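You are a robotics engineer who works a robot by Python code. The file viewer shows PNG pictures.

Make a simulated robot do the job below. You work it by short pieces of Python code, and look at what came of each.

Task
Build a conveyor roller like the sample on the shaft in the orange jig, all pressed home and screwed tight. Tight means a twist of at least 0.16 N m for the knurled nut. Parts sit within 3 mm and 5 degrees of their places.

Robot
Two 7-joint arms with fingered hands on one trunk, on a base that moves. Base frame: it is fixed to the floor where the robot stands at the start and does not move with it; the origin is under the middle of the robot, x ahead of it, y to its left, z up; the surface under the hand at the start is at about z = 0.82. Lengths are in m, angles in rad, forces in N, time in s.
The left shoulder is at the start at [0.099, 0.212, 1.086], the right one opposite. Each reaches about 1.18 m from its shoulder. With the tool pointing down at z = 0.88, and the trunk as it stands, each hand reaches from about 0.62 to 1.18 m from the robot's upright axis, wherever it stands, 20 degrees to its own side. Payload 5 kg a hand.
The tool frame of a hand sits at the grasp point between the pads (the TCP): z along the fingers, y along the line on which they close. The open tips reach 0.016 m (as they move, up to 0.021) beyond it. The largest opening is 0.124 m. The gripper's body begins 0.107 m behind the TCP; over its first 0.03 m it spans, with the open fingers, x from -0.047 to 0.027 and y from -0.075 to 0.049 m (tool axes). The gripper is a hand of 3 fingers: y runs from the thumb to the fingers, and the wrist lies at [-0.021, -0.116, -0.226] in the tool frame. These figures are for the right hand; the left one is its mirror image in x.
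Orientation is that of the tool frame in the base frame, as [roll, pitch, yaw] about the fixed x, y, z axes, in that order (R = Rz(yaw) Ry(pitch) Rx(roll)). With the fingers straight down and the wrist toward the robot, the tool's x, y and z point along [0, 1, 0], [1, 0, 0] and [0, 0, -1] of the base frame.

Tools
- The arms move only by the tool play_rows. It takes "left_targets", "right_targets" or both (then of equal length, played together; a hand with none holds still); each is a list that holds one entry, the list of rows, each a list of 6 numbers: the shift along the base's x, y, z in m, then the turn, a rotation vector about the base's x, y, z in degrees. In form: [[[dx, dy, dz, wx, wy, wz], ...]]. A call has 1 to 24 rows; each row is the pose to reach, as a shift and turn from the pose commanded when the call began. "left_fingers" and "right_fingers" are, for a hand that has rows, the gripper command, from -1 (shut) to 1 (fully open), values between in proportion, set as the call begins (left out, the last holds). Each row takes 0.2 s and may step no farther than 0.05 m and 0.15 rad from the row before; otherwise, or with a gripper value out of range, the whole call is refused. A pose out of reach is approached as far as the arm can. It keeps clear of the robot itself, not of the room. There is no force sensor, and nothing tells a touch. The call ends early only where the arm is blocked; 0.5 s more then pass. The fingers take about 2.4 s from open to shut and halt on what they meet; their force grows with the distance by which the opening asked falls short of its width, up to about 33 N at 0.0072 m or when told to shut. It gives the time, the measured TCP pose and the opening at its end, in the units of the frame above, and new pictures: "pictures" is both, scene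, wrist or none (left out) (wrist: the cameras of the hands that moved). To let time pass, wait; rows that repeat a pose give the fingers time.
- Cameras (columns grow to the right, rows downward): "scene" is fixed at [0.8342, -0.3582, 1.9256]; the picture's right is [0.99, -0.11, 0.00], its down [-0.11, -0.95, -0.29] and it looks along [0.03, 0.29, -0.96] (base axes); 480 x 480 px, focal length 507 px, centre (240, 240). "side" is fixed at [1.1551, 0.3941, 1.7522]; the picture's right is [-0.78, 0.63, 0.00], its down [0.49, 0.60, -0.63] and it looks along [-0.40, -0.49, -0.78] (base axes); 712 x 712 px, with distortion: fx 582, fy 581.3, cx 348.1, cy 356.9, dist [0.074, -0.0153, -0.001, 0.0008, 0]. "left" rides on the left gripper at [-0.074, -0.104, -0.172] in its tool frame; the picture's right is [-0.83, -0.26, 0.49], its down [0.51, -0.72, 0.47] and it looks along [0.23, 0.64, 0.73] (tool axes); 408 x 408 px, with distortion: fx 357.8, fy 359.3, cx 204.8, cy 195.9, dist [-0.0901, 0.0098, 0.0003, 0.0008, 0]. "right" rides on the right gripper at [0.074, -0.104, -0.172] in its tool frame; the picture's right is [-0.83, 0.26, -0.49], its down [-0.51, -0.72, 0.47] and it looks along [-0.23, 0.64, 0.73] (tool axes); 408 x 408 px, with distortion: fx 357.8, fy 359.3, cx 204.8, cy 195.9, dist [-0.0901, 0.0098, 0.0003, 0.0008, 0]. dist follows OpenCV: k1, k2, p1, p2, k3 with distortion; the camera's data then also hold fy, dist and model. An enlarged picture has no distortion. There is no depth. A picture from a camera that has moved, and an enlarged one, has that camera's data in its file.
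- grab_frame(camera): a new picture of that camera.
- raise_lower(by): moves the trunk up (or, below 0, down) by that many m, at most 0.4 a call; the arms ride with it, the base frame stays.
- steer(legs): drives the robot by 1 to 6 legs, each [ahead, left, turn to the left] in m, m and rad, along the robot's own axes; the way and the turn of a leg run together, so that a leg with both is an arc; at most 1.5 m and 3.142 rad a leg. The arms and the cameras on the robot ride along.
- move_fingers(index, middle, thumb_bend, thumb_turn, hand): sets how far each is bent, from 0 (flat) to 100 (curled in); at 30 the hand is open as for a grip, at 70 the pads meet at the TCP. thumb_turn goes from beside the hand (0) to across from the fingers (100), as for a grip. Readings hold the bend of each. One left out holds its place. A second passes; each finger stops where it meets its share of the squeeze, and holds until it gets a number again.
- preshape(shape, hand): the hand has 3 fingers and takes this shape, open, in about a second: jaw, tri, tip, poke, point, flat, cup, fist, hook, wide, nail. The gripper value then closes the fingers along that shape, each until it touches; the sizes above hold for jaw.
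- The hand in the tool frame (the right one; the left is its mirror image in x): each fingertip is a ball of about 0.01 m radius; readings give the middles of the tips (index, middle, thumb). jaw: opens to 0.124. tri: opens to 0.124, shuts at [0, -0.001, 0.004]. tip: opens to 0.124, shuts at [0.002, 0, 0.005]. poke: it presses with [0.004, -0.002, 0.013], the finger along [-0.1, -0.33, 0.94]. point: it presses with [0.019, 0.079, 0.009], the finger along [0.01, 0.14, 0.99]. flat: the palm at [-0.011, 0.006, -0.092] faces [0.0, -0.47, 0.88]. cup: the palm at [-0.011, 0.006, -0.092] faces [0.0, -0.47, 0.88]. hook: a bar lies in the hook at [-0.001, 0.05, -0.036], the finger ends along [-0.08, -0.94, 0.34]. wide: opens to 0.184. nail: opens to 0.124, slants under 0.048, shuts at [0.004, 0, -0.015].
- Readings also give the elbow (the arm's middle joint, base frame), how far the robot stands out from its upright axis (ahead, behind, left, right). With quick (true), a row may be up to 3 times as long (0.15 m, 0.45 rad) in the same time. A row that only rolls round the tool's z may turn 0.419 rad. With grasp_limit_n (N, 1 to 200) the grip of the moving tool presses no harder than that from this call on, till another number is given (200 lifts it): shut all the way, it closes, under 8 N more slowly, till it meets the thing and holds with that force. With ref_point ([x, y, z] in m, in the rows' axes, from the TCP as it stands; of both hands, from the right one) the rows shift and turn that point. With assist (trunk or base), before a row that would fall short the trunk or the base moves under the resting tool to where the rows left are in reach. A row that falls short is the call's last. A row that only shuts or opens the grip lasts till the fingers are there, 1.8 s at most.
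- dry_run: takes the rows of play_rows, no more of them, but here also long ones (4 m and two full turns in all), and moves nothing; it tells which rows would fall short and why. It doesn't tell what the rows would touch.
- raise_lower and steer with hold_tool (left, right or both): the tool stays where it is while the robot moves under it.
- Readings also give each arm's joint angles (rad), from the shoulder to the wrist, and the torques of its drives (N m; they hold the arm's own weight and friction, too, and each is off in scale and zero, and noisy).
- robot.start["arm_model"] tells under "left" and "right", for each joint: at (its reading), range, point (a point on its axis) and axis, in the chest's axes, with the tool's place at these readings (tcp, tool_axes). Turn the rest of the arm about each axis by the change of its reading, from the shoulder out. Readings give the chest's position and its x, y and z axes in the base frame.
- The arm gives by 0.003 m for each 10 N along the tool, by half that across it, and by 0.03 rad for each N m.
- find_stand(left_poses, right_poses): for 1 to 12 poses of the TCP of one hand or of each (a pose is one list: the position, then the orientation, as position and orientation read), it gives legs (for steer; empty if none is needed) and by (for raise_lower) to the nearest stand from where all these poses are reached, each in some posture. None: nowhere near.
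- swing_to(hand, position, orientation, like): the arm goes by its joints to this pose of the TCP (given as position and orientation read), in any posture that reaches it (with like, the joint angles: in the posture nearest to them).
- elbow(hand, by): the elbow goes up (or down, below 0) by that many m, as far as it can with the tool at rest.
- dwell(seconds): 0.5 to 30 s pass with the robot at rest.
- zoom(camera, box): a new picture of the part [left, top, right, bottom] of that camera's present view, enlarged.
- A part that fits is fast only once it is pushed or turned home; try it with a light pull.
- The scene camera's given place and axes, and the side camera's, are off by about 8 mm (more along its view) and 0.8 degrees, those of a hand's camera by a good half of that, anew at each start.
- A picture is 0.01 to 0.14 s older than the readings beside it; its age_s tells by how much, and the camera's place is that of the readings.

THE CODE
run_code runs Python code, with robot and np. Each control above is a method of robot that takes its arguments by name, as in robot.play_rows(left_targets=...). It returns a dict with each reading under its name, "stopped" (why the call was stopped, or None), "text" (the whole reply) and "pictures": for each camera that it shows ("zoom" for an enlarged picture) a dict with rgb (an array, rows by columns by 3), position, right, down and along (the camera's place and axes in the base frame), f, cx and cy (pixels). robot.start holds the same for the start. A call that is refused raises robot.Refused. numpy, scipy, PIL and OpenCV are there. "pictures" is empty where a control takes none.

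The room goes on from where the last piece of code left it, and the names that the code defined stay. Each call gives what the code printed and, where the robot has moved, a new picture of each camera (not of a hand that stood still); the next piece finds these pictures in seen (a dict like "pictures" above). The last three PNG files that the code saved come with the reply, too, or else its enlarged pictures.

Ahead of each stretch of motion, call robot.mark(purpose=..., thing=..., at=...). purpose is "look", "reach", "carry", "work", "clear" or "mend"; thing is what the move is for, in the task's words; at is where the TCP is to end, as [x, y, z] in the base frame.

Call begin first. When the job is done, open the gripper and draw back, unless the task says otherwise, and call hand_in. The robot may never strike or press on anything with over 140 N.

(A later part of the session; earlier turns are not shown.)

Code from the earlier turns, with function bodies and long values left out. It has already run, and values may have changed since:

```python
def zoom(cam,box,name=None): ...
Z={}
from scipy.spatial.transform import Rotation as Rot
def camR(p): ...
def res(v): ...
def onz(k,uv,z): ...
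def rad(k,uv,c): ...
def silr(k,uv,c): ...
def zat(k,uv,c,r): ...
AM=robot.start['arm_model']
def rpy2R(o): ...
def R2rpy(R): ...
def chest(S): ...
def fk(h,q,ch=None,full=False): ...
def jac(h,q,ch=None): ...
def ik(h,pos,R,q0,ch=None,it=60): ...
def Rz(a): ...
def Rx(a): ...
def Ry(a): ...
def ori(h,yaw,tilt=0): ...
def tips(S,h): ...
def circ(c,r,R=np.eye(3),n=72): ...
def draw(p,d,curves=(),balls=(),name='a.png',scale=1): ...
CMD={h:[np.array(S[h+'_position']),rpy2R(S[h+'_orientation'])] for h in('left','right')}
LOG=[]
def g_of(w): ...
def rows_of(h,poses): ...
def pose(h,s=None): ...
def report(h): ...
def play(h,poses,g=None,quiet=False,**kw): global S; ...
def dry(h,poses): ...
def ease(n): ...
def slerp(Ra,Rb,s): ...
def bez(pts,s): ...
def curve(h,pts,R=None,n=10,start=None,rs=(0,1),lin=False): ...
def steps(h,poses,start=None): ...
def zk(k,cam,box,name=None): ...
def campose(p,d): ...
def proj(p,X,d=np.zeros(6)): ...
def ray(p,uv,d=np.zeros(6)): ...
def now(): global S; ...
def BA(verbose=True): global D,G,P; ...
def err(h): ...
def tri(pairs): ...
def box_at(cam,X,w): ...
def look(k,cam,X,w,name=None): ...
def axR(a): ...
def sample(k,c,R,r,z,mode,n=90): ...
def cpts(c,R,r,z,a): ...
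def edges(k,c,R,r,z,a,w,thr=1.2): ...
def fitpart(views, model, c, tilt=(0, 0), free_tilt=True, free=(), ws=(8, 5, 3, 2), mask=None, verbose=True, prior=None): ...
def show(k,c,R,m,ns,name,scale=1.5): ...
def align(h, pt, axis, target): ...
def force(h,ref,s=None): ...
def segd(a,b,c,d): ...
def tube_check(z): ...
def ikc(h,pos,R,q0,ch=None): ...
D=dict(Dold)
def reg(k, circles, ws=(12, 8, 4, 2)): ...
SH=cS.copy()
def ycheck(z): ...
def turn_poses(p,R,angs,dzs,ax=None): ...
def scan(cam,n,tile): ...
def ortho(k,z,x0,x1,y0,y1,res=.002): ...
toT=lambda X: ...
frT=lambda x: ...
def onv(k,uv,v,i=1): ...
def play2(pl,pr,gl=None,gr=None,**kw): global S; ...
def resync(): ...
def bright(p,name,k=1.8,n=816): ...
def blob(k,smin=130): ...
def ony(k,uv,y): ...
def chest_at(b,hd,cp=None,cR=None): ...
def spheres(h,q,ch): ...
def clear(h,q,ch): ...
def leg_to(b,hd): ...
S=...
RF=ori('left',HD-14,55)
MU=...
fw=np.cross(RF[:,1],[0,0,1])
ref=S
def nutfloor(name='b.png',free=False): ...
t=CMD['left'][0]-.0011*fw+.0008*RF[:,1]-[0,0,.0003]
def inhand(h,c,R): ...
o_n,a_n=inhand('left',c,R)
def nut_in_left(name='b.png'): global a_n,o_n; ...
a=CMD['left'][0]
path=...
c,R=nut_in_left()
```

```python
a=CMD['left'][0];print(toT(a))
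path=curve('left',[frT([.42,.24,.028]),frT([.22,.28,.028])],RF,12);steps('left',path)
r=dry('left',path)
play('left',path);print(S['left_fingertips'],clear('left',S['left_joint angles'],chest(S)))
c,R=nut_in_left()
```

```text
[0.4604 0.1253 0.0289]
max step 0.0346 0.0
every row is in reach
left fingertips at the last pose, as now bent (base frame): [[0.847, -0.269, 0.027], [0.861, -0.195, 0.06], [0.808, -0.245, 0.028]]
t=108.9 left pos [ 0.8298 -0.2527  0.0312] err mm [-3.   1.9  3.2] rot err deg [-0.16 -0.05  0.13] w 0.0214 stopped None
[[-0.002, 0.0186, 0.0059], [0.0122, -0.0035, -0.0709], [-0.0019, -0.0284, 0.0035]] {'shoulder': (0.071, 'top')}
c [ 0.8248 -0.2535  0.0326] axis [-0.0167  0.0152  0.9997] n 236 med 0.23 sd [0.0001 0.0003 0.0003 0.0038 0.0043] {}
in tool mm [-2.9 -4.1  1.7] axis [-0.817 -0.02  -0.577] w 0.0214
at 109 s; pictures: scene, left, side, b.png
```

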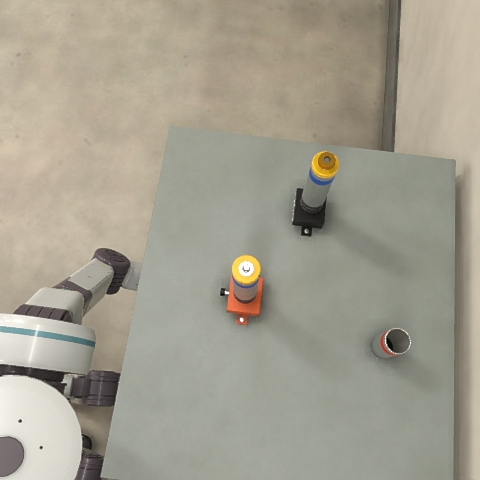

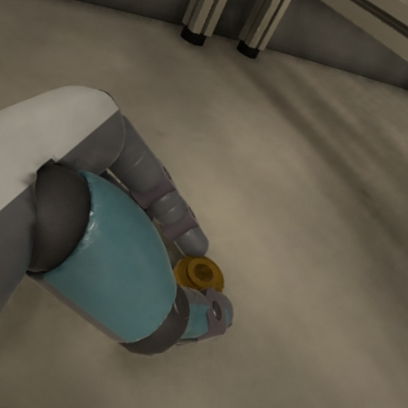

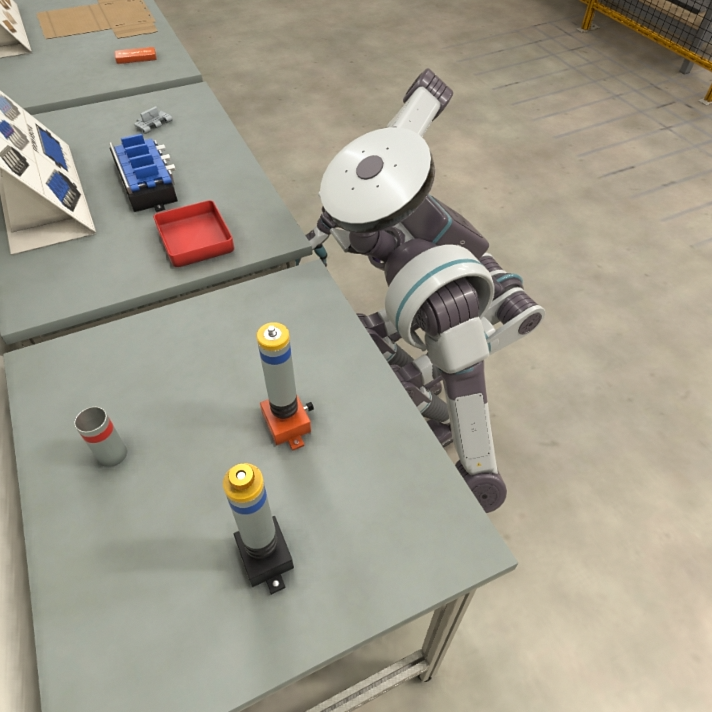

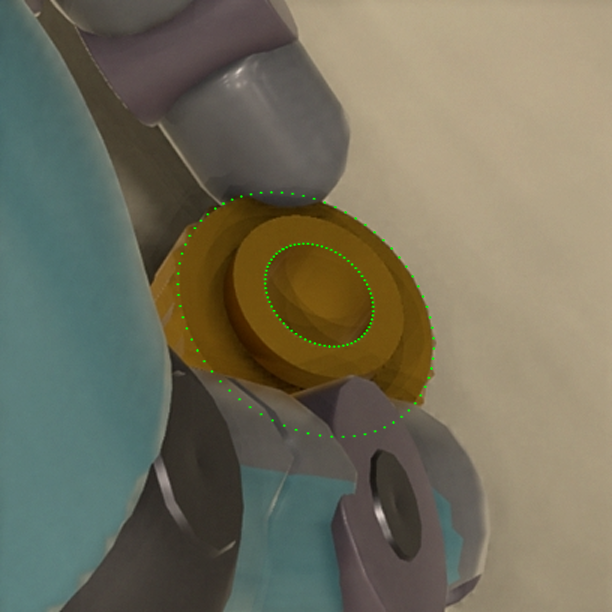

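```python
def intool(k,c,R,h='left'):
    p=Z[k];m=-1 if h=='left' else 1
    global MOUNT
    q=camR(p).T@(c-p['position']);a=camR(p).T@R[:,2]
    return MOUNT[h][0]+MOUNT[h][1]@q,MOUNT[h][1]@a
MOUNT={}
for h in('left','right'):
    s0=robot.start;p0,R0_=pose(h,s0);pc=s0['pictures'][h];MOUNT[h]=(R0_.T@(pc['position']-p0),R0_.T@camR(pc));print(MOUNT[h])
HIST=[]
def nut_in_left(name='b.png'):
    global o_n,a_n
    pic=zk('g9','left',[148,217,258,327]);Rm=camR(pic)@MOUNT['left'][1].T;p=pic['position']-Rm@MOUNT['left'][0];c=p+Rm@o_n;a=Rm@a_n
    rv=np.cross([0,0,1.],a);rv=rv/max(np.linalg.norm(rv),1e-9)*np.arccos(np.clip(a[2],-1,1))
    c,R,_=fitpart({'g9':list(MU)},MU,c,tilt=rv[:2],ws=(10,6,4,2),verbose=False)
    HIST.append(pic['rgb']);pic=dict(pic);pic['rgb']=np.clip(pic['rgb']*1.3,0,255).astype(np.uint8);draw(pic,D['left'],[circ(c,.0063,R),circ(c-.003*R[:,2],.015,R)],name=name,scale=1.5)
    o_n,a_n=intool('g9',c,R);print('t',S['time'],'in tool mm',(o_n*1e3).round(2),'axis',a_n.round(3),'w',S['left_gripper_width']);return c,R
c,R=nut_in_left()
# sweep of the step back
x,y,th=S['robot x, y, heading'];cpn,cRn=chest(S);cpl=Rz(-np.degrees(th))@(cpn-[x,y,0]);cRl=Rz(-np.degrees(th))@cRn
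for tgt,hd in(([-.66,.30,0],0),([-.66,.25,0],-5)):
  print(tgt)
  for s in np.linspace(0,1,6):
    ch=chest_at((1-s)*np.array([x,y,0])+s*frT(tgt),(1-s)*np.degrees(th)+s*hd,cpl,cRl)
    print('  ',toT(fk('left',S['left_joint angles'],ch)[0]).round(2),clear('left',S['left_joint angles'],ch),clear('right',S['right_joint angles'],ch))
# flipped pose at the shaft
ch0=chest(robot.start)
def flipR(az,tilt=55):
    # tool z points up and along azimuth az, camera side down
    return Rz(az-90)@Rx(180)@ori('left',0,tilt)
print(flipR(0))
for az in(60,40,20,0,-20,-40,-60):
    best=None
    for q0 in([1.5,.5,-.6,1.7,0,.3,-1.1],[1.5,.5,-.6,1.7,1.2,-.6,-2.3],[1.5,.5,-.6,1.7,-1.2,.6,0]):
        q,e=ikc('left',SH+[0,0,.005],flipR(az),np.array(q0),ch0);pts=fk('left',q,ch0,True)[2]
        print(az,q.round(2),round(e,4),'elbow',toT(pts[3]).round(2),'wrist',toT(pts[5]).round(2),clear('left',q,ch0))
```

```text
(array([-0.0749, -0.102 , -0.1699]), array([[-0.8307,  0.5057,  0.2327],
       [-0.2606, -0.7227,  0.6401],
       [ 0.4919,  0.4711,  0.7322]]))
(array([ 0.0727, -0.1055, -0.1714]), array([[-0.8308, -0.5064, -0.2308],
       [ 0.2604, -0.7202,  0.643 ],
       [-0.4918,  0.4741,  0.7303]]))
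t 108.9 in tool mm [-4.14 -4.23  0.8 ] axis [-0.735 -0.108 -0.67 ] w 0.0214
[-0.66, 0.3, 0]
   [0.22 0.28 0.03] {'shoulder': (0.071, 'top')} {'shoulder': (0.066, 'ntop')}
   [0.15 0.36 0.03] {'bulb': (0.087, 'leg2')} {}
   [0.08 0.44 0.03] {'fore': (0.035, 'leg2'), 'bulb': (0.085, 'leg2'), 'wrist': (0.028, 'leg2'), 'hand': (0.05, 'leg2')} {}
   [0.01 0.51 0.03] {'fore': (0.064, 'leg2'), 'wrist': (0.057, 'leg2'), 'hand': (0.051, 'leg2')} {}
   [-0.07  0.59  0.03] {'hand': (0.06, 'leg2'), 'index': (0.078, 'leg2')} {}
   [-0.14  0.66  0.03] {} {}
[-0.66, 0.25, 0]
   [0.22 0.28 0.03] {'shoulder': (0.071, 'top')} {'shoulder': (0.066, 'ntop')}
   [0.15 0.34 0.03] {} {}
   [0.09 0.4  0.03] {'fore': (0.065, 'leg2'), 'wrist': (0.058, 'leg2'), 'hand': (0.08, 'rail2')} {}
   [0.02 0.45 0.03] {'fore': (0.057, 'leg2'), 'wrist': (0.05, 'leg2'), 'hand': (0.072, 'leg2')} {}
   [-0.04  0.51  0.03] {'hand': (0.087, 'leg2')} {}
   [-0.11  0.57  0.03] {} {}
[[-0.5736  0.      0.8192]
 [-0.     -1.      0.    ]
 [ 0.8192  0.      0.5736]]
60 [ 1.47 -0.22 -0.87  1.39 -1.35 -1.19 -0.77] 0.0 elbow [-0.22  0.52  0.8 ] wrist [0.07 0.24 0.98] {'fore': (0.044, 'top'), 'bulb': (0.006, 'top'), 'cam': (0.088, 'top')}
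60 [ 1.52 -0.18 -0.93  1.39 -1.29 -1.25 -0.75] 0.0 elbow [-0.21  0.54  0.81] wrist [0.07 0.24 0.98] {'fore': (0.046, 'top'), 'bulb': (0.007, 'top'), 'cam': (0.088, 'top')}
60 [ 1.41 -0.27 -0.78  1.39 -1.44 -1.1  -0.78] 0.0 elbow [-0.24  0.49  0.78] wrist [0.07 0.24 0.98] {'fore': (0.043, 'top'), 'bulb': (0.006, 'top'), 'cam': (0.088, 'top')}
40 [ 1.38 -0.1  -0.82  1.62 -1.15 -0.86 -0.79] 0.0 elbow [-0.25  0.57  0.76] wrist [0.02 0.3  0.98] {'fore': (0.055, 'top'), 'bulb': (0.019, 'top'), 'cam': (0.088, 'top')}
40 [ 1.4  -0.09 -0.84  1.62 -1.14 -0.89 -0.78] 0.0 elbow [-0.25  0.58  0.76] wrist [0.02 0.3  0.98] {'fore': (0.056, 'top'), 'bulb': (0.019, 'top'), 'cam': (0.088, 'top')}
40 [ 1.31 -0.17 -0.73  1.62 -1.21 -0.76 -0.85] 0.0 elbow [-0.27  0.53  0.74] wrist [0.02 0.3  0.98] {'fore': (0.054, 'top'), 'bulb': (0.02, 'top'), 'cam': (0.088, 'top')}
20 [ 1.23 -0.12 -0.6   1.75 -0.72 -0.4  -1.15] 0.0 elbow [-0.3   0.55  0.71] wrist [0.01 0.38 0.98] {'fore': (0.061, 'top'), 'bulb': (0.028, 'top'), 'cam': (0.088, 'top')}
20 [ 1.08 -0.4  -0.35  1.75 -0.01 -0.26 -2.17] 0.0 elbow [-0.34  0.42  0.71] wrist [0.   0.38 0.98] {'fore': (0.069, 'top'), 'bulb': (0.036, 'top'), 'cam': (0.088, 'top')}
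20 [ 1.07 -0.4  -0.32  1.75 -2.86  0.25  0.69] 0.0134 elbow [-0.35  0.42  0.71] wrist [0.01 0.39 0.97] {'fore': (0.064, 'top'), 'bulb': (0.031, 'top'), 'wrist': (0.087, 'top'), 'cam': (0.082, 'top')}
0 [ 1.34  0.13 -0.69  1.78 -0.2  -0.21 -1.21] 0.0 elbow [-0.29  0.68  0.74] wrist [0.01 0.46 0.98] {'fore': (0.061, 'top'), 'bulb': (0.028, 'top'), 'cam': (0.088, 'top')}
0 [ 1.22 -0.06 -0.49  1.78  0.64 -0.27 -2.25] 0.0 elbow [-0.31  0.59  0.71] wrist [0.01 0.46 0.98] {'fore': (0.057, 'top'), 'bulb': (0.024, 'top'), 'cam': (0.088, 'top')}
0 [ 1.54  0.31 -0.97  1.78 -0.84 -0.36 -0.34] 0.0 elbow [-0.26  0.76  0.82] wrist [0.01 0.46 0.98] {'fore': (0.073, 'top'), 'bulb': (0.041, 'top'), 'cam': (0.088, 'top')}
-20 [ 1.54  0.36 -0.89  1.69  0.05  0.12 -1.01] 0.0 elbow [-0.27  0.79  0.82] wrist [0.05 0.53 0.98] {'fore': (0.066, 'top'), 'bulb': (0.033, 'top'), 'cam': (0.088, 'top')}
-20 [ 1.68  0.45 -1.09  1.69  1.03  0.21 -1.87] 0.0 elbow [-0.26  0.83  0.88] wrist [0.05 0.53 0.98] {'fore': (0.08, 'top'), 'bulb': (0.049, 'top'), 'cam': (0.088, 'top')}
-20 [ 1.39  0.21 -0.64  1.69 -1.18  0.26  0.04] 0.0 elbow [-0.29  0.72  0.76] wrist [0.05 0.53 0.98] {'fore': (0.051, 'top'), 'bulb': (0.017, 'top'), 'cam': (0.088, 'top')}
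-40 [ 1.69  0.43 -1.03  1.51  0.01  0.56 -0.7 ] 0.0 elbow [-0.25  0.82  0.88] wrist [0.11 0.58 0.98] {'fore': (0.071, 'top'), 'bulb': (0.04, 'top'), 'cam': (0.088, 'top')}
-40 [ 1.31 -0.32  0.06  1.52  1.57 -1.24 -3.  ] 0.0035 elbow [-0.26  0.49  0.76] wrist [0.11 0.58 0.98] {'fore': (0.027, 'top'), 'bulb': (-0.008, 'top')}
-40 [ 1.45  0.2  -0.58  1.51 -0.79  0.7  -0.15] 0.0 elbow [-0.27  0.72  0.79] wrist [0.11 0.58 0.98] {'fore': (0.036, 'top'), 'bulb': (0.002, 'top'), 'cam': (0.088, 'top')}
-60 [ 1.78  0.35 -1.04  1.23 -0.06  1.04 -0.46] 0.0 elbow [-0.22  0.79  0.91] wrist [0.18 0.61 0.98] {'fore': (0.075, 'top'), 'bulb': (0.04, 'top'), 'cam': (0.088, 'top')}
-60 [ 1.48 -0.34  0.21  1.23  1.7  -1.61 -3.  ] 0.0 elbow [-0.21  0.5   0.81] wrist [0.18 0.61 0.98] {'fore': (0.022, 'top'), 'bulb': (-0.013, 'top'), 'cam': (0.088, 'top')}
-60 [ 1.56  0.13 -0.53  1.23 -0.67  1.16 -0.12] 0.0 elbow [-0.23  0.7   0.82] wrist [0.18 0.61 0.98] {'fore': (0.032, 'top'), 'bulb': (-0.007, 'top'), 'cam': (0.088, 'top')}
at 109 s; pictures: b.png
```

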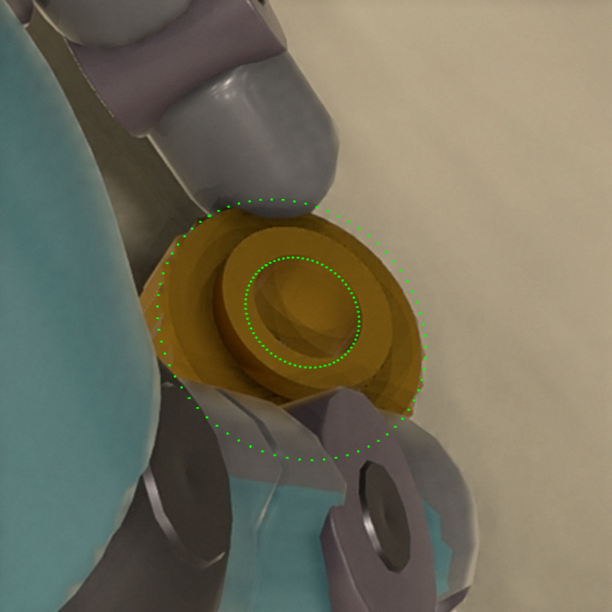

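```python
MOUNT['left']=(np.array([-.074,-.104,-.172]),MOUNT['left'][1]);MOUNT['right']=(np.array([.074,-.104,-.172]),MOUNT['right'][1])
o_n=np.array([-.0029,-.0041,.0017]);a_n=np.array([-.817,-.02,-.577])
c,R=nut_in_left()
def stroke(ch,z=1.09,m=.06):
    lo,hi=np.array(AM['right']['range']).T;o=[]
    qs=np.array([2.1,.6,-1.2,1.55,-2.05,1.5,-2.2])
    for it in range(2):qs,e=ikc('right',np.r_[SH[:2],z],ori('right',-10),qs,ch)
    for sg in(1,-1):
        q=qs
        for yaw in range(0,301,10):
            q2,e=ikc('right',np.r_[SH[:2],z],ori('right',-10+sg*yaw),q,ch)
            if e>.001 or (q2>hi-m).any() or (q2<lo+m).any():break
            q=q2
        o.append(-10+sg*(yaw-10))
    return o,q.round(2)
for b in([-.647,.33],[-.56,.33],[-.5,.33],[-.56,.45],[-.5,.45],[-.56,.22]):
    for cp,pitch in(([.05,0,1.23],23),([.03,0,1.3],15)):
        ch=chest_at(frT(b+[0]),-8,np.array(cp),Ry(pitch))
        q=np.array([1.4,.3,-.9,1.7,0,.1,-1.0]);q,e=ikc('left',SH+[0,0,.005],flipR(-25),q,ch)
        print(b,cp[2],stroke(ch),'left',q.round(1),round(e,3),clear('left',q,ch))
```

```text
t 108.9 in tool mm [-3.29 -4.74  0.74] axis [-0.816 -0.017 -0.578] w 0.0214
[-0.647, 0.33] 1.23 ([30, -110], array([ 2.3 , -0.04, -2.13,  0.79, -1.34,  1.93, -0.72])) left [ 1.1  0.5 -0.8  1.6  0.   0.4 -1.1] 0.0 {'bulb': (0.059, 'top'), 'cam': (0.088, 'top')}
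[-0.647, 0.33] 1.3 ([30, -110], array([ 2.03, -0.06, -2.08,  0.69, -1.46,  1.9 , -0.74])) left [ 1.   0.4 -0.8  1.4  0.   0.6 -1.1] 0.0 {'bulb': (0.076, 'top'), 'cam': (0.088, 'top')}
[-0.56, 0.33] 1.23 ([40, -130], array([ 2.41,  0.02, -2.22,  1.04, -1.  ,  1.94, -0.24])) left [ 1.   0.6 -0.7  1.8  0.   0.3 -1.1] 0.0 {'fore': (0.081, 'top'), 'bulb': (0.05, 'top'), 'cam': (0.088, 'top')}
[-0.56, 0.33] 1.3 ([30, -140], array([ 2.12, -0.01, -2.2 ,  0.89, -1.  ,  1.95, -0.12])) left [ 0.8  0.5 -0.8  1.7  0.   0.5 -1.2] 0.0 {'bulb': (0.066, 'top'), 'cam': (0.088, 'top')}
[-0.5, 0.33] 1.23 ([40, -300], array([ 2.4 ,  0.64, -1.96,  1.72, -1.08,  0.78,  2.86])) left [ 0.9  0.6 -0.7  2.  -0.   0.3 -1.1] 0.0 {'fore': (0.075, 'top'), 'bulb': (0.042, 'top'), 'cam': (0.088, 'top')}
[-0.5, 0.33] 1.3 ([40, -300], array([ 2.18,  0.61, -2.02,  1.68, -1.1 ,  0.68,  2.81])) left [ 0.7  0.6 -0.8  1.8  0.2  0.4 -1.3] 0.0 {'bulb': (0.064, 'top'), 'cam': (0.088, 'top')}
[-0.56, 0.45] 1.23 ([30, -140], array([ 2.45,  0.22, -2.25,  1.19, -0.99,  1.93, -0.14])) left [ 1.   0.3 -0.8  1.8 -0.1  0.2 -1.2] 0.0 {'fore': (0.07, 'top'), 'bulb': (0.034, 'top'), 'cam': (0.088, 'top')}
[-0.56, 0.45] 1.3 ([30, -300], array([ 2.11,  0.78, -1.93,  1.6 , -1.17,  0.78,  2.8 ])) left [ 0.8  0.3 -0.8  1.6 -0.   0.3 -1.2] 0.0 {'fore': (0.088, 'top'), 'bulb': (0.057, 'top'), 'cam': (0.088, 'top')}
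[-0.5, 0.45] 1.23 ([30, -300], array([ 2.29,  0.88, -1.8 ,  1.77, -1.13,  0.94,  2.74])) left [ 0.9  0.4 -0.8  1.9 -0.1  0.1 -1.2] 0.0 {'fore': (0.06, 'top'), 'bulb': (0.023, 'top'), 'cam': (0.088, 'top')}
[-0.5, 0.45] 1.3 ([30, -300], array([ 2.08,  0.85, -1.86,  1.73, -1.15,  0.84,  2.68])) left [ 0.7  0.4 -0.8  1.8 -0.1  0.3 -1.2] 0.0 {'fore': (0.082, 'top'), 'bulb': (0.048, 'top'), 'cam': (0.088, 'top')}
[-0.56, 0.22] 1.23 ([40, -110], array([ 2.36, -0.16, -2.14,  0.91, -1.18,  1.94, -0.51])) left [ 1.   0.7 -0.7  1.8  0.1  0.5 -1. ] 0.0 {'bulb': (0.063, 'top'), 'cam': (0.088, 'top')}
[-0.56, 0.22] 1.3 ([40, -110], array([ 2.09, -0.17, -2.11,  0.83, -1.29,  1.91, -0.51])) left [ 0.8  0.7 -0.7  1.6  0.1  0.6 -1.1] 0.0 {'bulb': (0.078, 'top'), 'cam': (0.088, 'top')}
at 109 s; pictures: b.png
```

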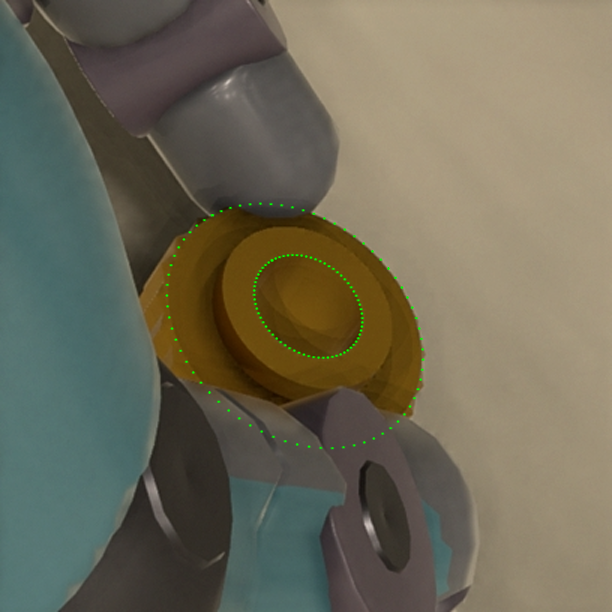

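```python
path=curve('left',[frT([.08,.29,.03]),frT([-.06,.30,.05])],RF,10);steps('left',path)
r=dry('left',path)
play('left',path);print(S['left_joint angles'],toT(S['left_elbow']))
c,R=nut_in_left('a.png')
tgt=frT([-.48,.33,0]);hd=-8
x,y,th=S['robot x, y, heading'];worst=1
for s in np.linspace(0,1,6):
    ch=chest_at((1-s)*np.array([x,y,0])+s*tgt,(1-s)*np.degrees(th)+s*hd,cpl,cRl)
    cl=clear('left',S['left_joint angles'],ch);cr=clear('right',S['right_joint angles'],ch);worst=min([worst]+[v[0] for v in list(cl.values())+list(cr.values())])
    print('  ',toT(fk('left',S['left_joint angles'],ch)[0]).round(2),cl,cr)
if worst>.05 and S['left_gripper_width']>.018:
    S=robot.steer(legs=[leg_to(tgt,hd)]);LOG.append(S);resync();print(S['stopped'],S['robot x, y, heading'],toT(S['left_position']))
    c,R=nut_in_left('b.png')
```

```text
max step 0.0389 0.0
every row is in reach
left fingertips at the last pose, as now bent (base frame): [[0.58, -0.184, 0.049], [0.593, -0.11, 0.082], [0.539, -0.16, 0.05]]
t=111.3 left pos [ 0.5653 -0.1675  0.0509] err mm [0.1 2.2 0.9] rot err deg [-0.16 -0.05  0.19] w 0.0214 stopped None
[0.143, 0.597, -0.082, 1.538, 2.119, -0.855, -1.019] [-0.425   0.5168  0.4879]
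t 111.3 in tool mm [-3.19 -4.77  0.83] axis [-0.817 -0.022 -0.576] w 0.0214
   [-0.06  0.3   0.05] {'shoulder': (0.071, 'top')} {'shoulder': (0.066, 'ntop')}
   [-0.09  0.36  0.05] {} {'shoulder': (0.085, 'ntop')}
   [-0.11  0.43  0.05] {} {}
   [-0.14  0.49  0.05] {} {}
   [-0.17  0.55  0.05] {} {}
   [-0.19  0.61  0.05] {} {}
None [0.1632, -0.0438, -0.138] [-0.1943  0.6155  0.0497]
t 114.5 in tool mm [-3.05 -4.64  1.09] axis [-0.815 -0.026 -0.578] w 0.0214
at 114 s; pictures: scene, right, left, side, a.png, b.png
```

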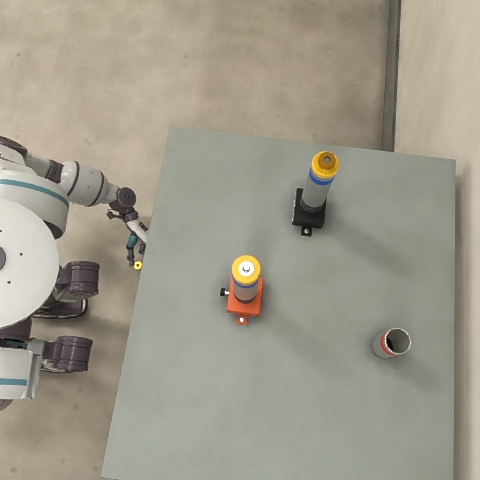

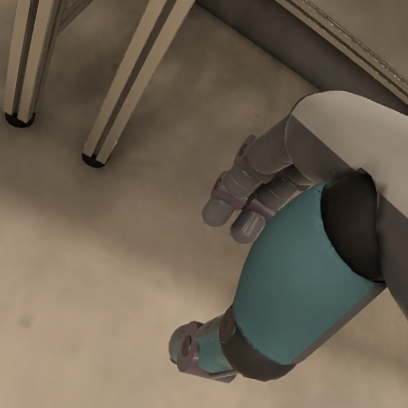

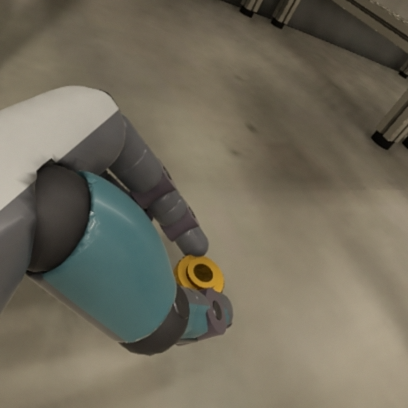

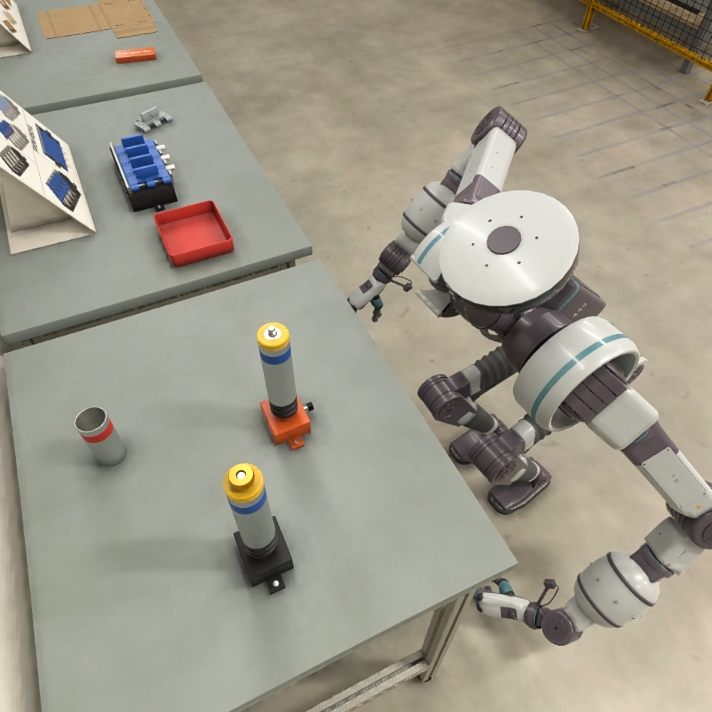

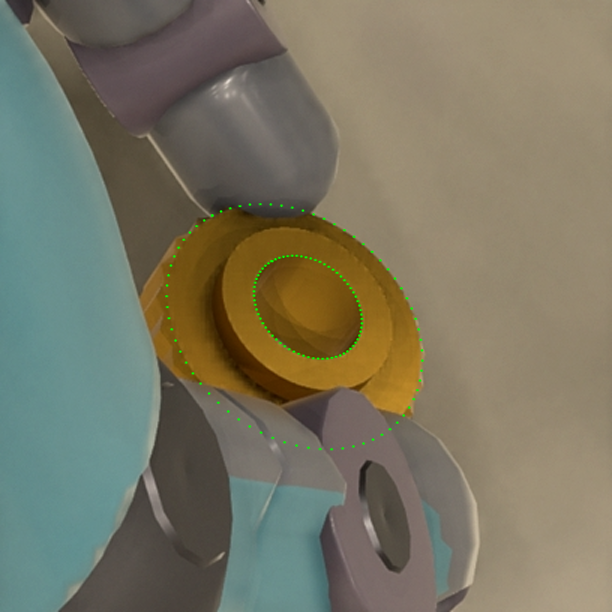

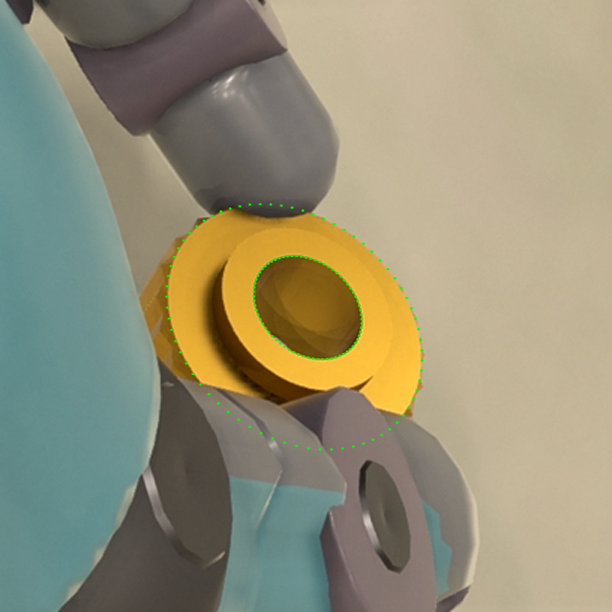

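```python
S=robot.raise_lower(by=.4);LOG.append(S);resync();print(S['text'])
c,R=nut_in_left('b.png')
ch=chest(S);print(stroke(ch))
q=np.array([1.4,.3,-.9,1.7,0,.1,-1.0])
for az in(-10,-25,-40):
    q,e=ikc('left',SH+[0,0,.005],flipR(az),q,ch);print(az,q.round(2),e,clear('left',q,ch))
```

```text
time: 119.9
left_position: [0.5062, 0.1684, 0.4487]
left_orientation: [3.137, 0.962, 1.177]
left_gripper_width: 0.0213
left_shape: tip
left_bend: [63.0, 100.0, 61.0, 100.0]
left_fingertips: [[-0.002, 0.0186, 0.0059], [0.0122, -0.0035, -0.0709], [-0.0016, -0.0266, 0.0046]]
left_joint angles: [-0.014, 0.41, 0.105, 1.492, 1.78, -1.056, -0.789]
left_joint torques: [-0.46, 14.14, 7.04, 10.13, 1.27, -1.27, -0.09]
left_elbow: [0.1147, 0.3717, 0.8168]
right_position: [0.2906, -0.6163, 0.7106]
right_orientation: [3.141, -0.001, 1.26]
right_gripper_width: 0.0656
right_shape: jaw
right_bend: [49.0, 49.0, 49.0, 100.0]
right_fingertips: [[0.008, 0.0419, 0.005], [-0.0154, 0.0429, 0.0041], [-0.0001, -0.0435, 0.0039]]
right_joint angles: [1.929, 2.349, -2.36, 2.307, -2.857, 0.311, -2.241]
right_joint torques: [-14.55, 5.01, 10.17, 6.78, 0.08, -1.09, 0.21]
right_elbow: [-0.1518, -0.575, 1.238]
trunk travel left (down, up): [-0.409, 0.155]
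robot x, y, heading: [0.1632, -0.0436, -0.138]
stands out: [0.385, 0.334, 0.552, 0.682]
chest position: [0.2258, -0.0519, 1.2234]
chest axes: [[0.8658, -0.1193, -0.486], [0.1366, 0.9906, 0.0001], [0.4815, -0.0665, 0.8739]]
t 119.9 in tool mm [-2.98 -4.68  1.17] axis [-0.814 -0.031 -0.58 ] w 0.0213
([40, -290], array([ 2.4 ,  0.68, -1.79,  1.75, -1.08,  0.91,  2.72]))
-10 [ 0.78  0.42 -0.57  2.13 -0.21 -0.03 -1.19] 1.0133500672325666e-06 {'fore': (0.067, 'top'), 'bulb': (0.035, 'top'), 'cam': (0.088, 'top')}
-25 [ 0.91  0.6  -0.66  2.05 -0.11  0.21 -1.02] 5.452093159701739e-07 {'fore': (0.07, 'top'), 'bulb': (0.035, 'top'), 'cam': (0.088, 'top')}
-40 [ 1.05  0.7  -0.77  1.94 -0.08  0.5  -0.84] 5.915838872790414e-07 {'fore': (0.075, 'top'), 'bulb': (0.041, 'top'), 'cam': (0.088, 'top')}
at 120 s; pictures: scene, right, left, side, b.png
```

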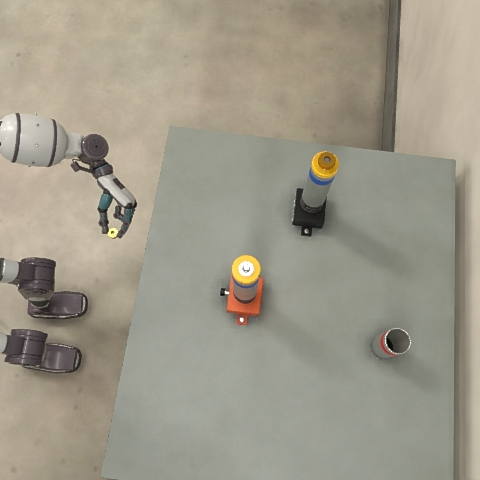

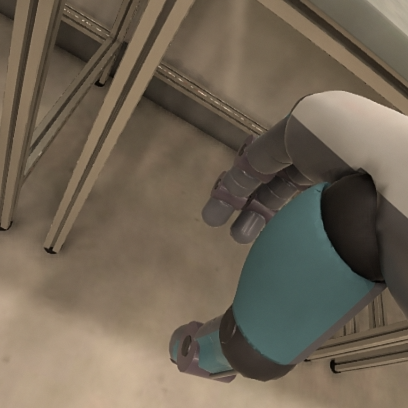

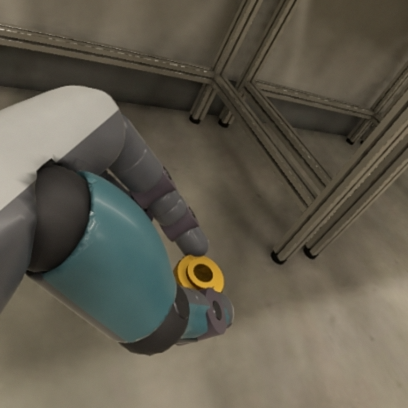

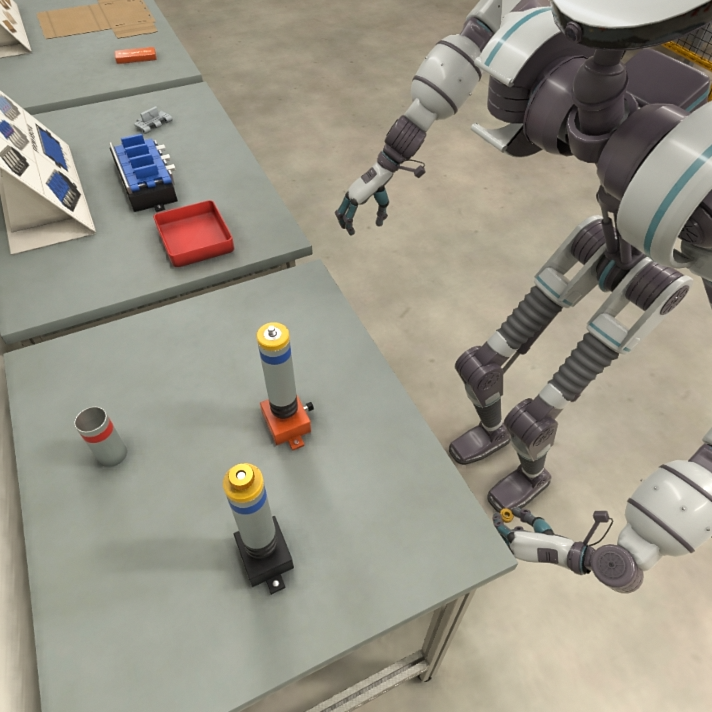

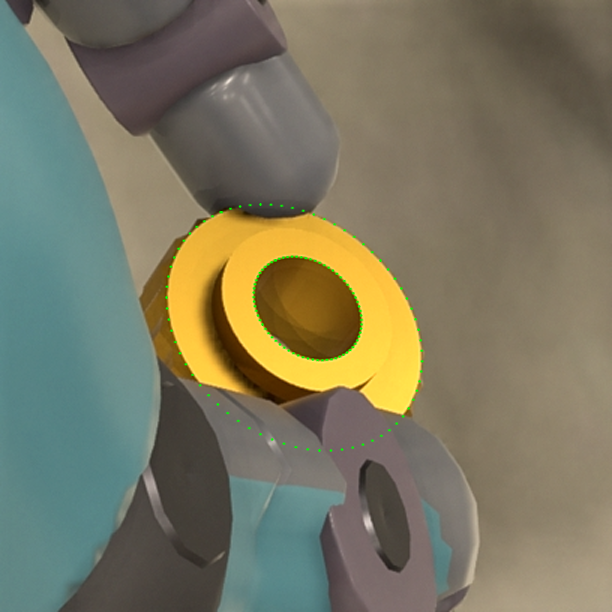

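```python
def rot_between(a,b):
    v=np.cross(a,b);s=np.linalg.norm(v);return Rot.from_rotvec(v/max(s,1e-12)*np.arctan2(s,a@b)).as_matrix()
def swingroll(Ra,Rb,h,sign):
    a7=np.array(AM[h]['tool_axes'])@np.array(AM[h]['axis'][6]);a7/=np.linalg.norm(a7);a7*=np.sign(a7[2])
    Sw=rot_between(Ra@a7,Rb@a7);ph=Rot.from_matrix((Sw@Ra).T@Rb).as_rotvec()@a7
    if sign and ph*sign<0: ph+=sign*2*np.pi
    print('roll',np.degrees(ph));return lambda s,t=None:slerp(np.eye(3),Sw,s)@Ra@Rot.from_rotvec(a7*ph*(s if t is None else t)).as_matrix()
RA=CMD['left'][1];RB=flipR(25);RB=rot_between(RB@a_n,np.array([0,0,-1.]))@RB
pB=SH+[0,0,.022]-RB@o_n
f=swingroll(RA,RB,'left',+1)
p0=CMD['left'][0]
P_=curve('left',[frT([-.2,.72,.8]),frT([-.22,.85,1.12]),frT([0,.6,1.2]),pB+[-.01,0,.05],pB],RA,40)
s_=ease(40);sm=lambda x:np.clip(x,0,1)**2*(3-2*np.clip(x,0,1))
path=[(p_,f(.5*sm((s-.15)/.8)+.5*np.clip((s-.15)/.8,0,1),np.clip((s-.2)/.74,0,1))) for (p_,_),s in zip(P_,s_)];steps('left',path)
q=np.array(S['left_joint angles']);ch=chest(S)
for p_,R_ in path[1::2]:
    q,e=ikc('left',p_,R_,q,ch);print(toT(p_).round(2),q.round(1),round(e,4),clear('left',q,ch))
r=dry('left',path[1::2])
```

```text
roll 179.8328616541439
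max step 0.0389 0.1645847726044103
[-0.2   0.62  0.47] [-0.   0.4  0.1  1.5  1.8 -1.1 -0.8] 0.0 {}
[-0.2   0.63  0.5 ] [-0.1  0.4  0.2  1.6  1.8 -1.1 -0.7] 0.0 {}
[-0.2   0.64  0.54] [-0.1  0.5  0.2  1.7  1.8 -1.1 -0.6] 0.0 {}
[-0.2   0.66  0.58] [-0.2  0.5  0.3  1.8  1.8 -1.1 -0.6] 0.0 {}
[-0.2   0.67  0.64] [-0.2  0.5  0.3  1.9  1.8 -1.1 -0.5] 0.0 {}
[-0.2   0.69  0.7 ] [-0.3  0.5  0.5  2.   1.9 -1.1 -0.6] 0.0 {}
[-0.19  0.7   0.77] [-0.3  0.4  0.6  2.1  1.9 -1.2 -0.7] 0.0 {}
[-0.18  0.71  0.84] [-0.3  0.4  0.8  2.3  2.  -1.2 -0.9] 0.0 {}
[-0.16  0.72  0.91] [-0.2  0.3  0.9  2.4  2.  -1.2 -1. ] 0.0 {}
[-0.14  0.71  0.98] [-0.1  0.3  0.9  2.5  2.  -1.1 -1.1] 0.0 {}
[-0.1   0.68  1.05] [-0.   0.3  0.9  2.5  2.  -1.  -1.4] 0.0391 {}
[-0.05  0.64  1.09] [ 0.   0.4  0.7  2.5  2.  -0.7 -1.7] 0.0766 {}
[0.   0.6  1.12] [ 0.1  0.6  0.3  2.5  1.9 -0.2 -2.1] 0.0949 {}
[0.05 0.56 1.14] [ 0.3 -0.   0.1  2.5  1.1 -0.5 -2.1] 0.0805 {}
[0.1  0.51 1.15] [ 0.4 -0.3 -0.1  2.5  0.7 -0.5 -2.3] 0.0375 {}
[0.14 0.47 1.15] [ 0.4 -0.2 -0.3  2.5  0.2 -0.4 -2.1] 0.0 {}
[0.17 0.44 1.14] [ 0.5 -0.2 -0.3  2.3 -0.1 -0.3 -2. ] 0.0 {}
[0.2  0.41 1.13] [ 0.5 -0.3 -0.4  2.2 -0.3 -0.2 -1.9] 0.0 {'bulb': (0.086, 'top')}
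[0.22 0.39 1.12] [ 0.5 -0.3 -0.4  2.1 -0.5 -0.2 -1.8] 0.0 {'bulb': (0.068, 'top')}
[0.23 0.39 1.11] [ 0.5 -0.3 -0.4  2.1 -0.6 -0.1 -1.7] 0.0 {'fore': (0.087, 'top'), 'bulb': (0.054, 'top')}
left hand would fall short: row 11, 12, 13, 14, 15, 16, 17, 18, 19, 20 (row 11: joint 4 at its end (1 is at the shoulder); short by 0.069 m and 0.297 rad; another posture of the arm reaches the last pose; with assist the robot looks for a place from which the rows are in reach)
left fingertips at the last pose, as now bent (base frame): [[0.885, -0.17, 1.112], [0.812, -0.181, 1.078], [0.865, -0.129, 1.109]]
at 120 s; pictures: scene, side
```

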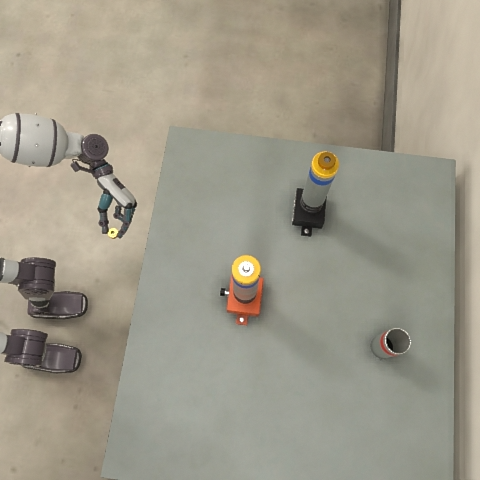

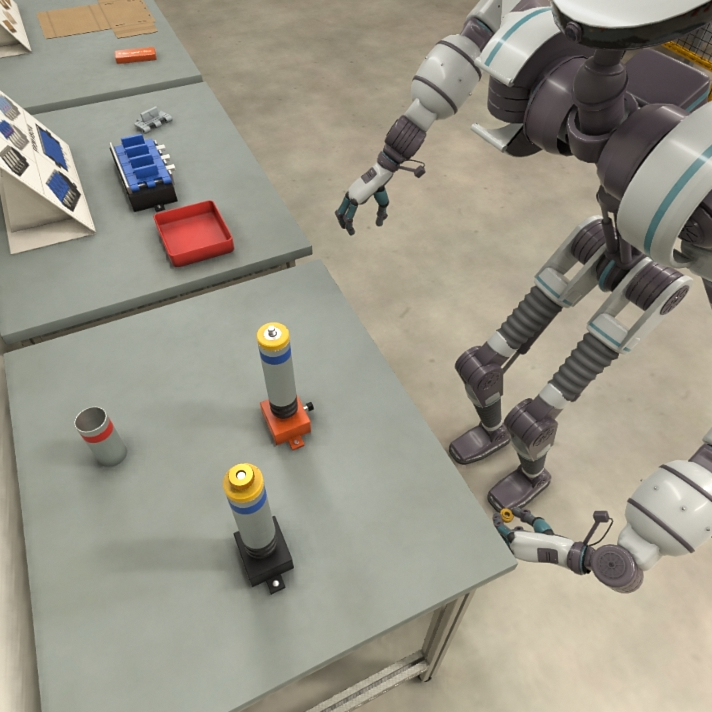

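```python
from scipy.interpolate import CubicSpline,PchipInterpolator
def spline(Ws,f,n,wrot=.27):
    Ws=np.array(Ws,float);d=np.r_[0,np.cumsum(np.linalg.norm(np.diff(Ws[:,:3],axis=0),axis=1)+.3*np.abs(np.diff(Ws[:,-1])))]
    cs=CubicSpline(d,Ws[:,:3],bc_type='natural');rs=PchipInterpolator(d,Ws[:,3:]);t=np.linspace(0,d[-1],600)
    X=cs(t);Rs=[f(*r) for r in rs(t)];L=np.r_[0,np.cumsum([max(np.linalg.norm(X[i+1]-X[i]),wrot*Rot.from_matrix(Rs[i+1]@Rs[i].T).magnitude())+1e-9 for i in range(599)])]
    w=np.minimum(np.minimum(np.arange(1,n+1)/4,1),np.arange(n,0,-1)/6);w=np.cumsum(w)/w.sum()
    tt=np.interp(w*L[-1],L,t);return [(cs(x),f(*rs(x))) for x in tt]
def wp(x,*r):return np.r_[frT(x),r]
for AZ in(25,0,-25):
    RB=flipR(AZ);RB=rot_between(RB@a_n,np.array([0,0,-1.]))@RB;pB=SH+[0,0,.022]-RB@o_n
    f=swingroll(RA,RB,'left',+1)
    path=spline([np.r_[p0,0,0],wp([-.16,.72,.76],0,0),wp([-.05,.76,.97],.08,.04),wp([.12,.68,1.09],.3,.25),wp([.215,.53,1.15],.65,.65),np.r_[pB+[0,.012,.025],.95,.95],np.r_[pB,1,1]],f,46);steps('left',path)
    q=np.array(S['left_joint angles'])
    for i,(p_,R_) in enumerate(path[1::2]):
        q,e=ikc('left',p_,R_,q,ch)
        if AZ==25 or i>19:print(toT(p_).round(2),q.round(1),round(e,4),clear('left',q,ch))
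    r=dry('left',path[1::2])
```

```text
roll 179.8328616541439
max step 0.0356 0.13184915961417956
[-0.2   0.62  0.47] [-0.   0.4  0.1  1.6  1.8 -1.1 -0.7] 0.0 {}
[-0.19  0.64  0.53] [-0.1  0.5  0.2  1.7  1.8 -1.1 -0.6] 0.0 {}
[-0.19  0.67  0.6 ] [-0.2  0.5  0.3  1.8  1.8 -1.1 -0.5] 0.0 {}
[-0.18  0.69  0.67] [-0.2  0.6  0.4  1.9  1.8 -1.1 -0.4] 0.0 {}
[-0.17  0.71  0.73] [-0.2  0.6  0.5  2.   1.9 -1.2 -0.3] 0.0 {}
[-0.15  0.73  0.8 ] [-0.2  0.7  0.6  2.1  1.9 -1.2 -0.2] 0.0 {'index': (0.071, 'top')}
[-0.12  0.75  0.86] [-0.2  0.8  0.6  2.1  2.  -1.2 -0.1] 0.0 {'index': (0.083, 'top')}
[-0.09  0.76  0.92] [-0.1  0.8  0.7  2.1  2.  -1.2 -0. ] 0.0 {}
[-0.04  0.76  0.98] [ 0.   0.9  0.7  2.1  2.  -1.2  0. ] 0.0 {}
[0.01 0.74 1.03] [ 0.2  0.9  0.6  2.1  2.  -1.1  0. ] 0.0 {}
[0.07 0.72 1.06] [ 0.4  1.   0.4  2.1  1.9 -1.  -0.1] 0.0 {}
[0.11 0.69 1.09] [ 0.5  1.   0.3  2.2  1.7 -0.9 -0.1] 0.0 {}
[0.15 0.65 1.11] [ 0.7  0.9  0.2  2.2  1.5 -0.8 -0.2] 0.0 {}
[0.17 0.63 1.12] [ 0.7  0.9  0.1  2.3  1.3 -0.7 -0.3] 0.0 {}
[0.19 0.6  1.13] [ 0.8  0.8 -0.   2.3  1.  -0.7 -0.3] 0.0 {}
[0.2  0.57 1.14] [ 0.8  0.7 -0.1  2.4  0.7 -0.7 -0.4] 0.0 {}
[0.21 0.54 1.15] [ 0.9  0.6 -0.2  2.4  0.5 -0.7 -0.5] 0.0 {}
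[0.22 0.5  1.16] [ 0.9  0.5 -0.3  2.4  0.2 -0.7 -0.7] 0.0 {}
[0.22 0.46 1.16] [ 0.9  0.3 -0.5  2.4 -0.2 -0.7 -0.8] 0.0 {}
[0.23 0.43 1.16] [ 0.8  0.2 -0.6  2.3 -0.5 -0.7 -0.9] 0.0 {'bulb': (0.079, 'top')}
[0.23 0.4  1.14] [ 0.8  0.1 -0.6  2.2 -0.8 -0.6 -0.9] 0.0 {'bulb': (0.063, 'top')}
[0.23 0.39 1.12] [ 0.8  0.1 -0.7  2.1 -1.1 -0.6 -0.8] 0.0 {'fore': (0.083, 'top'), 'bulb': (0.046, 'top')}
[0.23 0.39 1.11] [ 0.8  0.1 -0.7  2.1 -1.2 -0.6 -0.8] 0.0 {'fore': (0.072, 'top'), 'bulb': (0.037, 'top')}
every row is in reach
left fingertips at the last pose, as now bent (base frame): [[0.885, -0.17, 1.112], [0.812, -0.181, 1.078], [0.865, -0.129, 1.109]]
roll 179.33637654399067
max step 0.0351 0.13016907776466224
[0.23 0.4  1.14] [ 0.8  0.3 -0.4  2.2  0.2 -0.3 -1.5] 0.0 {'bulb': (0.068, 'top')}
[0.23 0.39 1.12] [ 0.7  0.2 -0.5  2.2  0.1 -0.2 -1.6] 0.0 {'fore': (0.086, 'top'), 'bulb': (0.051, 'top')}
[0.23 0.39 1.11] [ 0.7  0.2 -0.5  2.2  0.  -0.1 -1.7] 0.0 {'fore': (0.075, 'top'), 'bulb': (0.042, 'top')}
every row is in reach
left fingertips at the last pose, as now bent (base frame): [[0.876, -0.173, 1.112], [0.805, -0.152, 1.078], [0.874, -0.127, 1.109]]
roll 178.891229766121
max step 0.0349 0.1294352856100468
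[0.23 0.4  1.14] [ 0.8  0.2 -0.2  2.1  1.6 -0.6 -2.6] 0.0 {'fore': (0.086, 'top'), 'bulb': (0.048, 'top')}
[0.23 0.39 1.12] [ 0.7  0.1 -0.2  2.1  1.7 -0.6 -2.9] 0.0 {'fore': (0.069, 'top'), 'bulb': (0.029, 'top')}
[0.23 0.39 1.11] [ 0.7 -0.1 -0.1  2.1  1.6 -0.8 -3. ] 0.0073 {'fore': (0.062, 'top'), 'bulb': (0.025, 'top')}
left hand would fall short: row 23 (row 23: joint 7 at its end (1 is at the shoulder); short by 0.004 m and 0.017 rad; another posture of the arm reaches the last pose; with assist the robot looks for a place from which the rows are in reach)
left fingertips at the last pose, as now bent (base frame): [[0.866, -0.173, 1.112], [0.81, -0.124, 1.078], [0.883, -0.13, 1.109]]
at 120 s; pictures: scene, side
```

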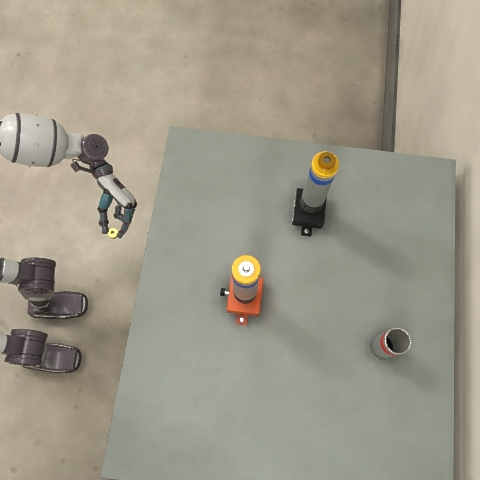

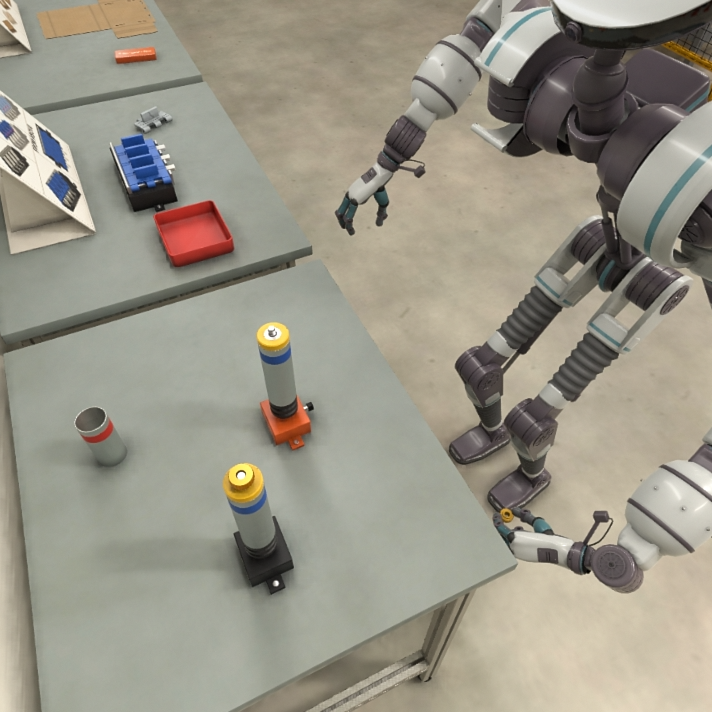

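```python
AZ=25;RB=flipR(AZ);RB=rot_between(RB@a_n,np.array([0,0,-1.]))@RB;pB=SH+[0,0,.022]-RB@o_n
f=swingroll(RA,RB,'left',+1)
path=spline([np.r_[p0,0,0],wp([-.16,.72,.76],0,0),wp([-.05,.76,.97],.08,.04),wp([.12,.68,1.09],.3,.25),wp([.215,.53,1.15],.65,.65),np.r_[pB+[0,.012,.025],.95,.95],np.r_[pB,1,1]],f,46)
robot.mark(purpose='mend',thing='knurled nut (carry it back, right way up)',at=pB.tolist())
play('left',path[:22]);print(S['left_joint angles'],clear('left',S['left_joint angles'],chest(S)))
ok=not S['stopped'] and S['left_gripper_width']>.018
if ok:
    r=dry('left',path[22:])
    if 'every row' in r['text']:
        play('left',path[22:42]);print(S['left_joint angles'],toT(S['left_elbow']),clear('left',S['left_joint angles'],chest(S)))
c,R=nut_in_left('b.png')
```

```text
roll 179.8328616541439
t=124.8 left pos [0.786  0.2074 1.0632] err mm [1.3 0.5 2.4] rot err deg [ 0.21  0.39 -0.32] w 0.0142 stopped None
[0.234, 1.114, 0.445, 2.131, 1.998, -0.815, -0.126] {}
t 124.8 in tool mm [-3.47 -5.01  0.75] axis [-0.918 -0.133 -0.374] w 0.0142
at 125 s; pictures: scene, left, side, b.png
```

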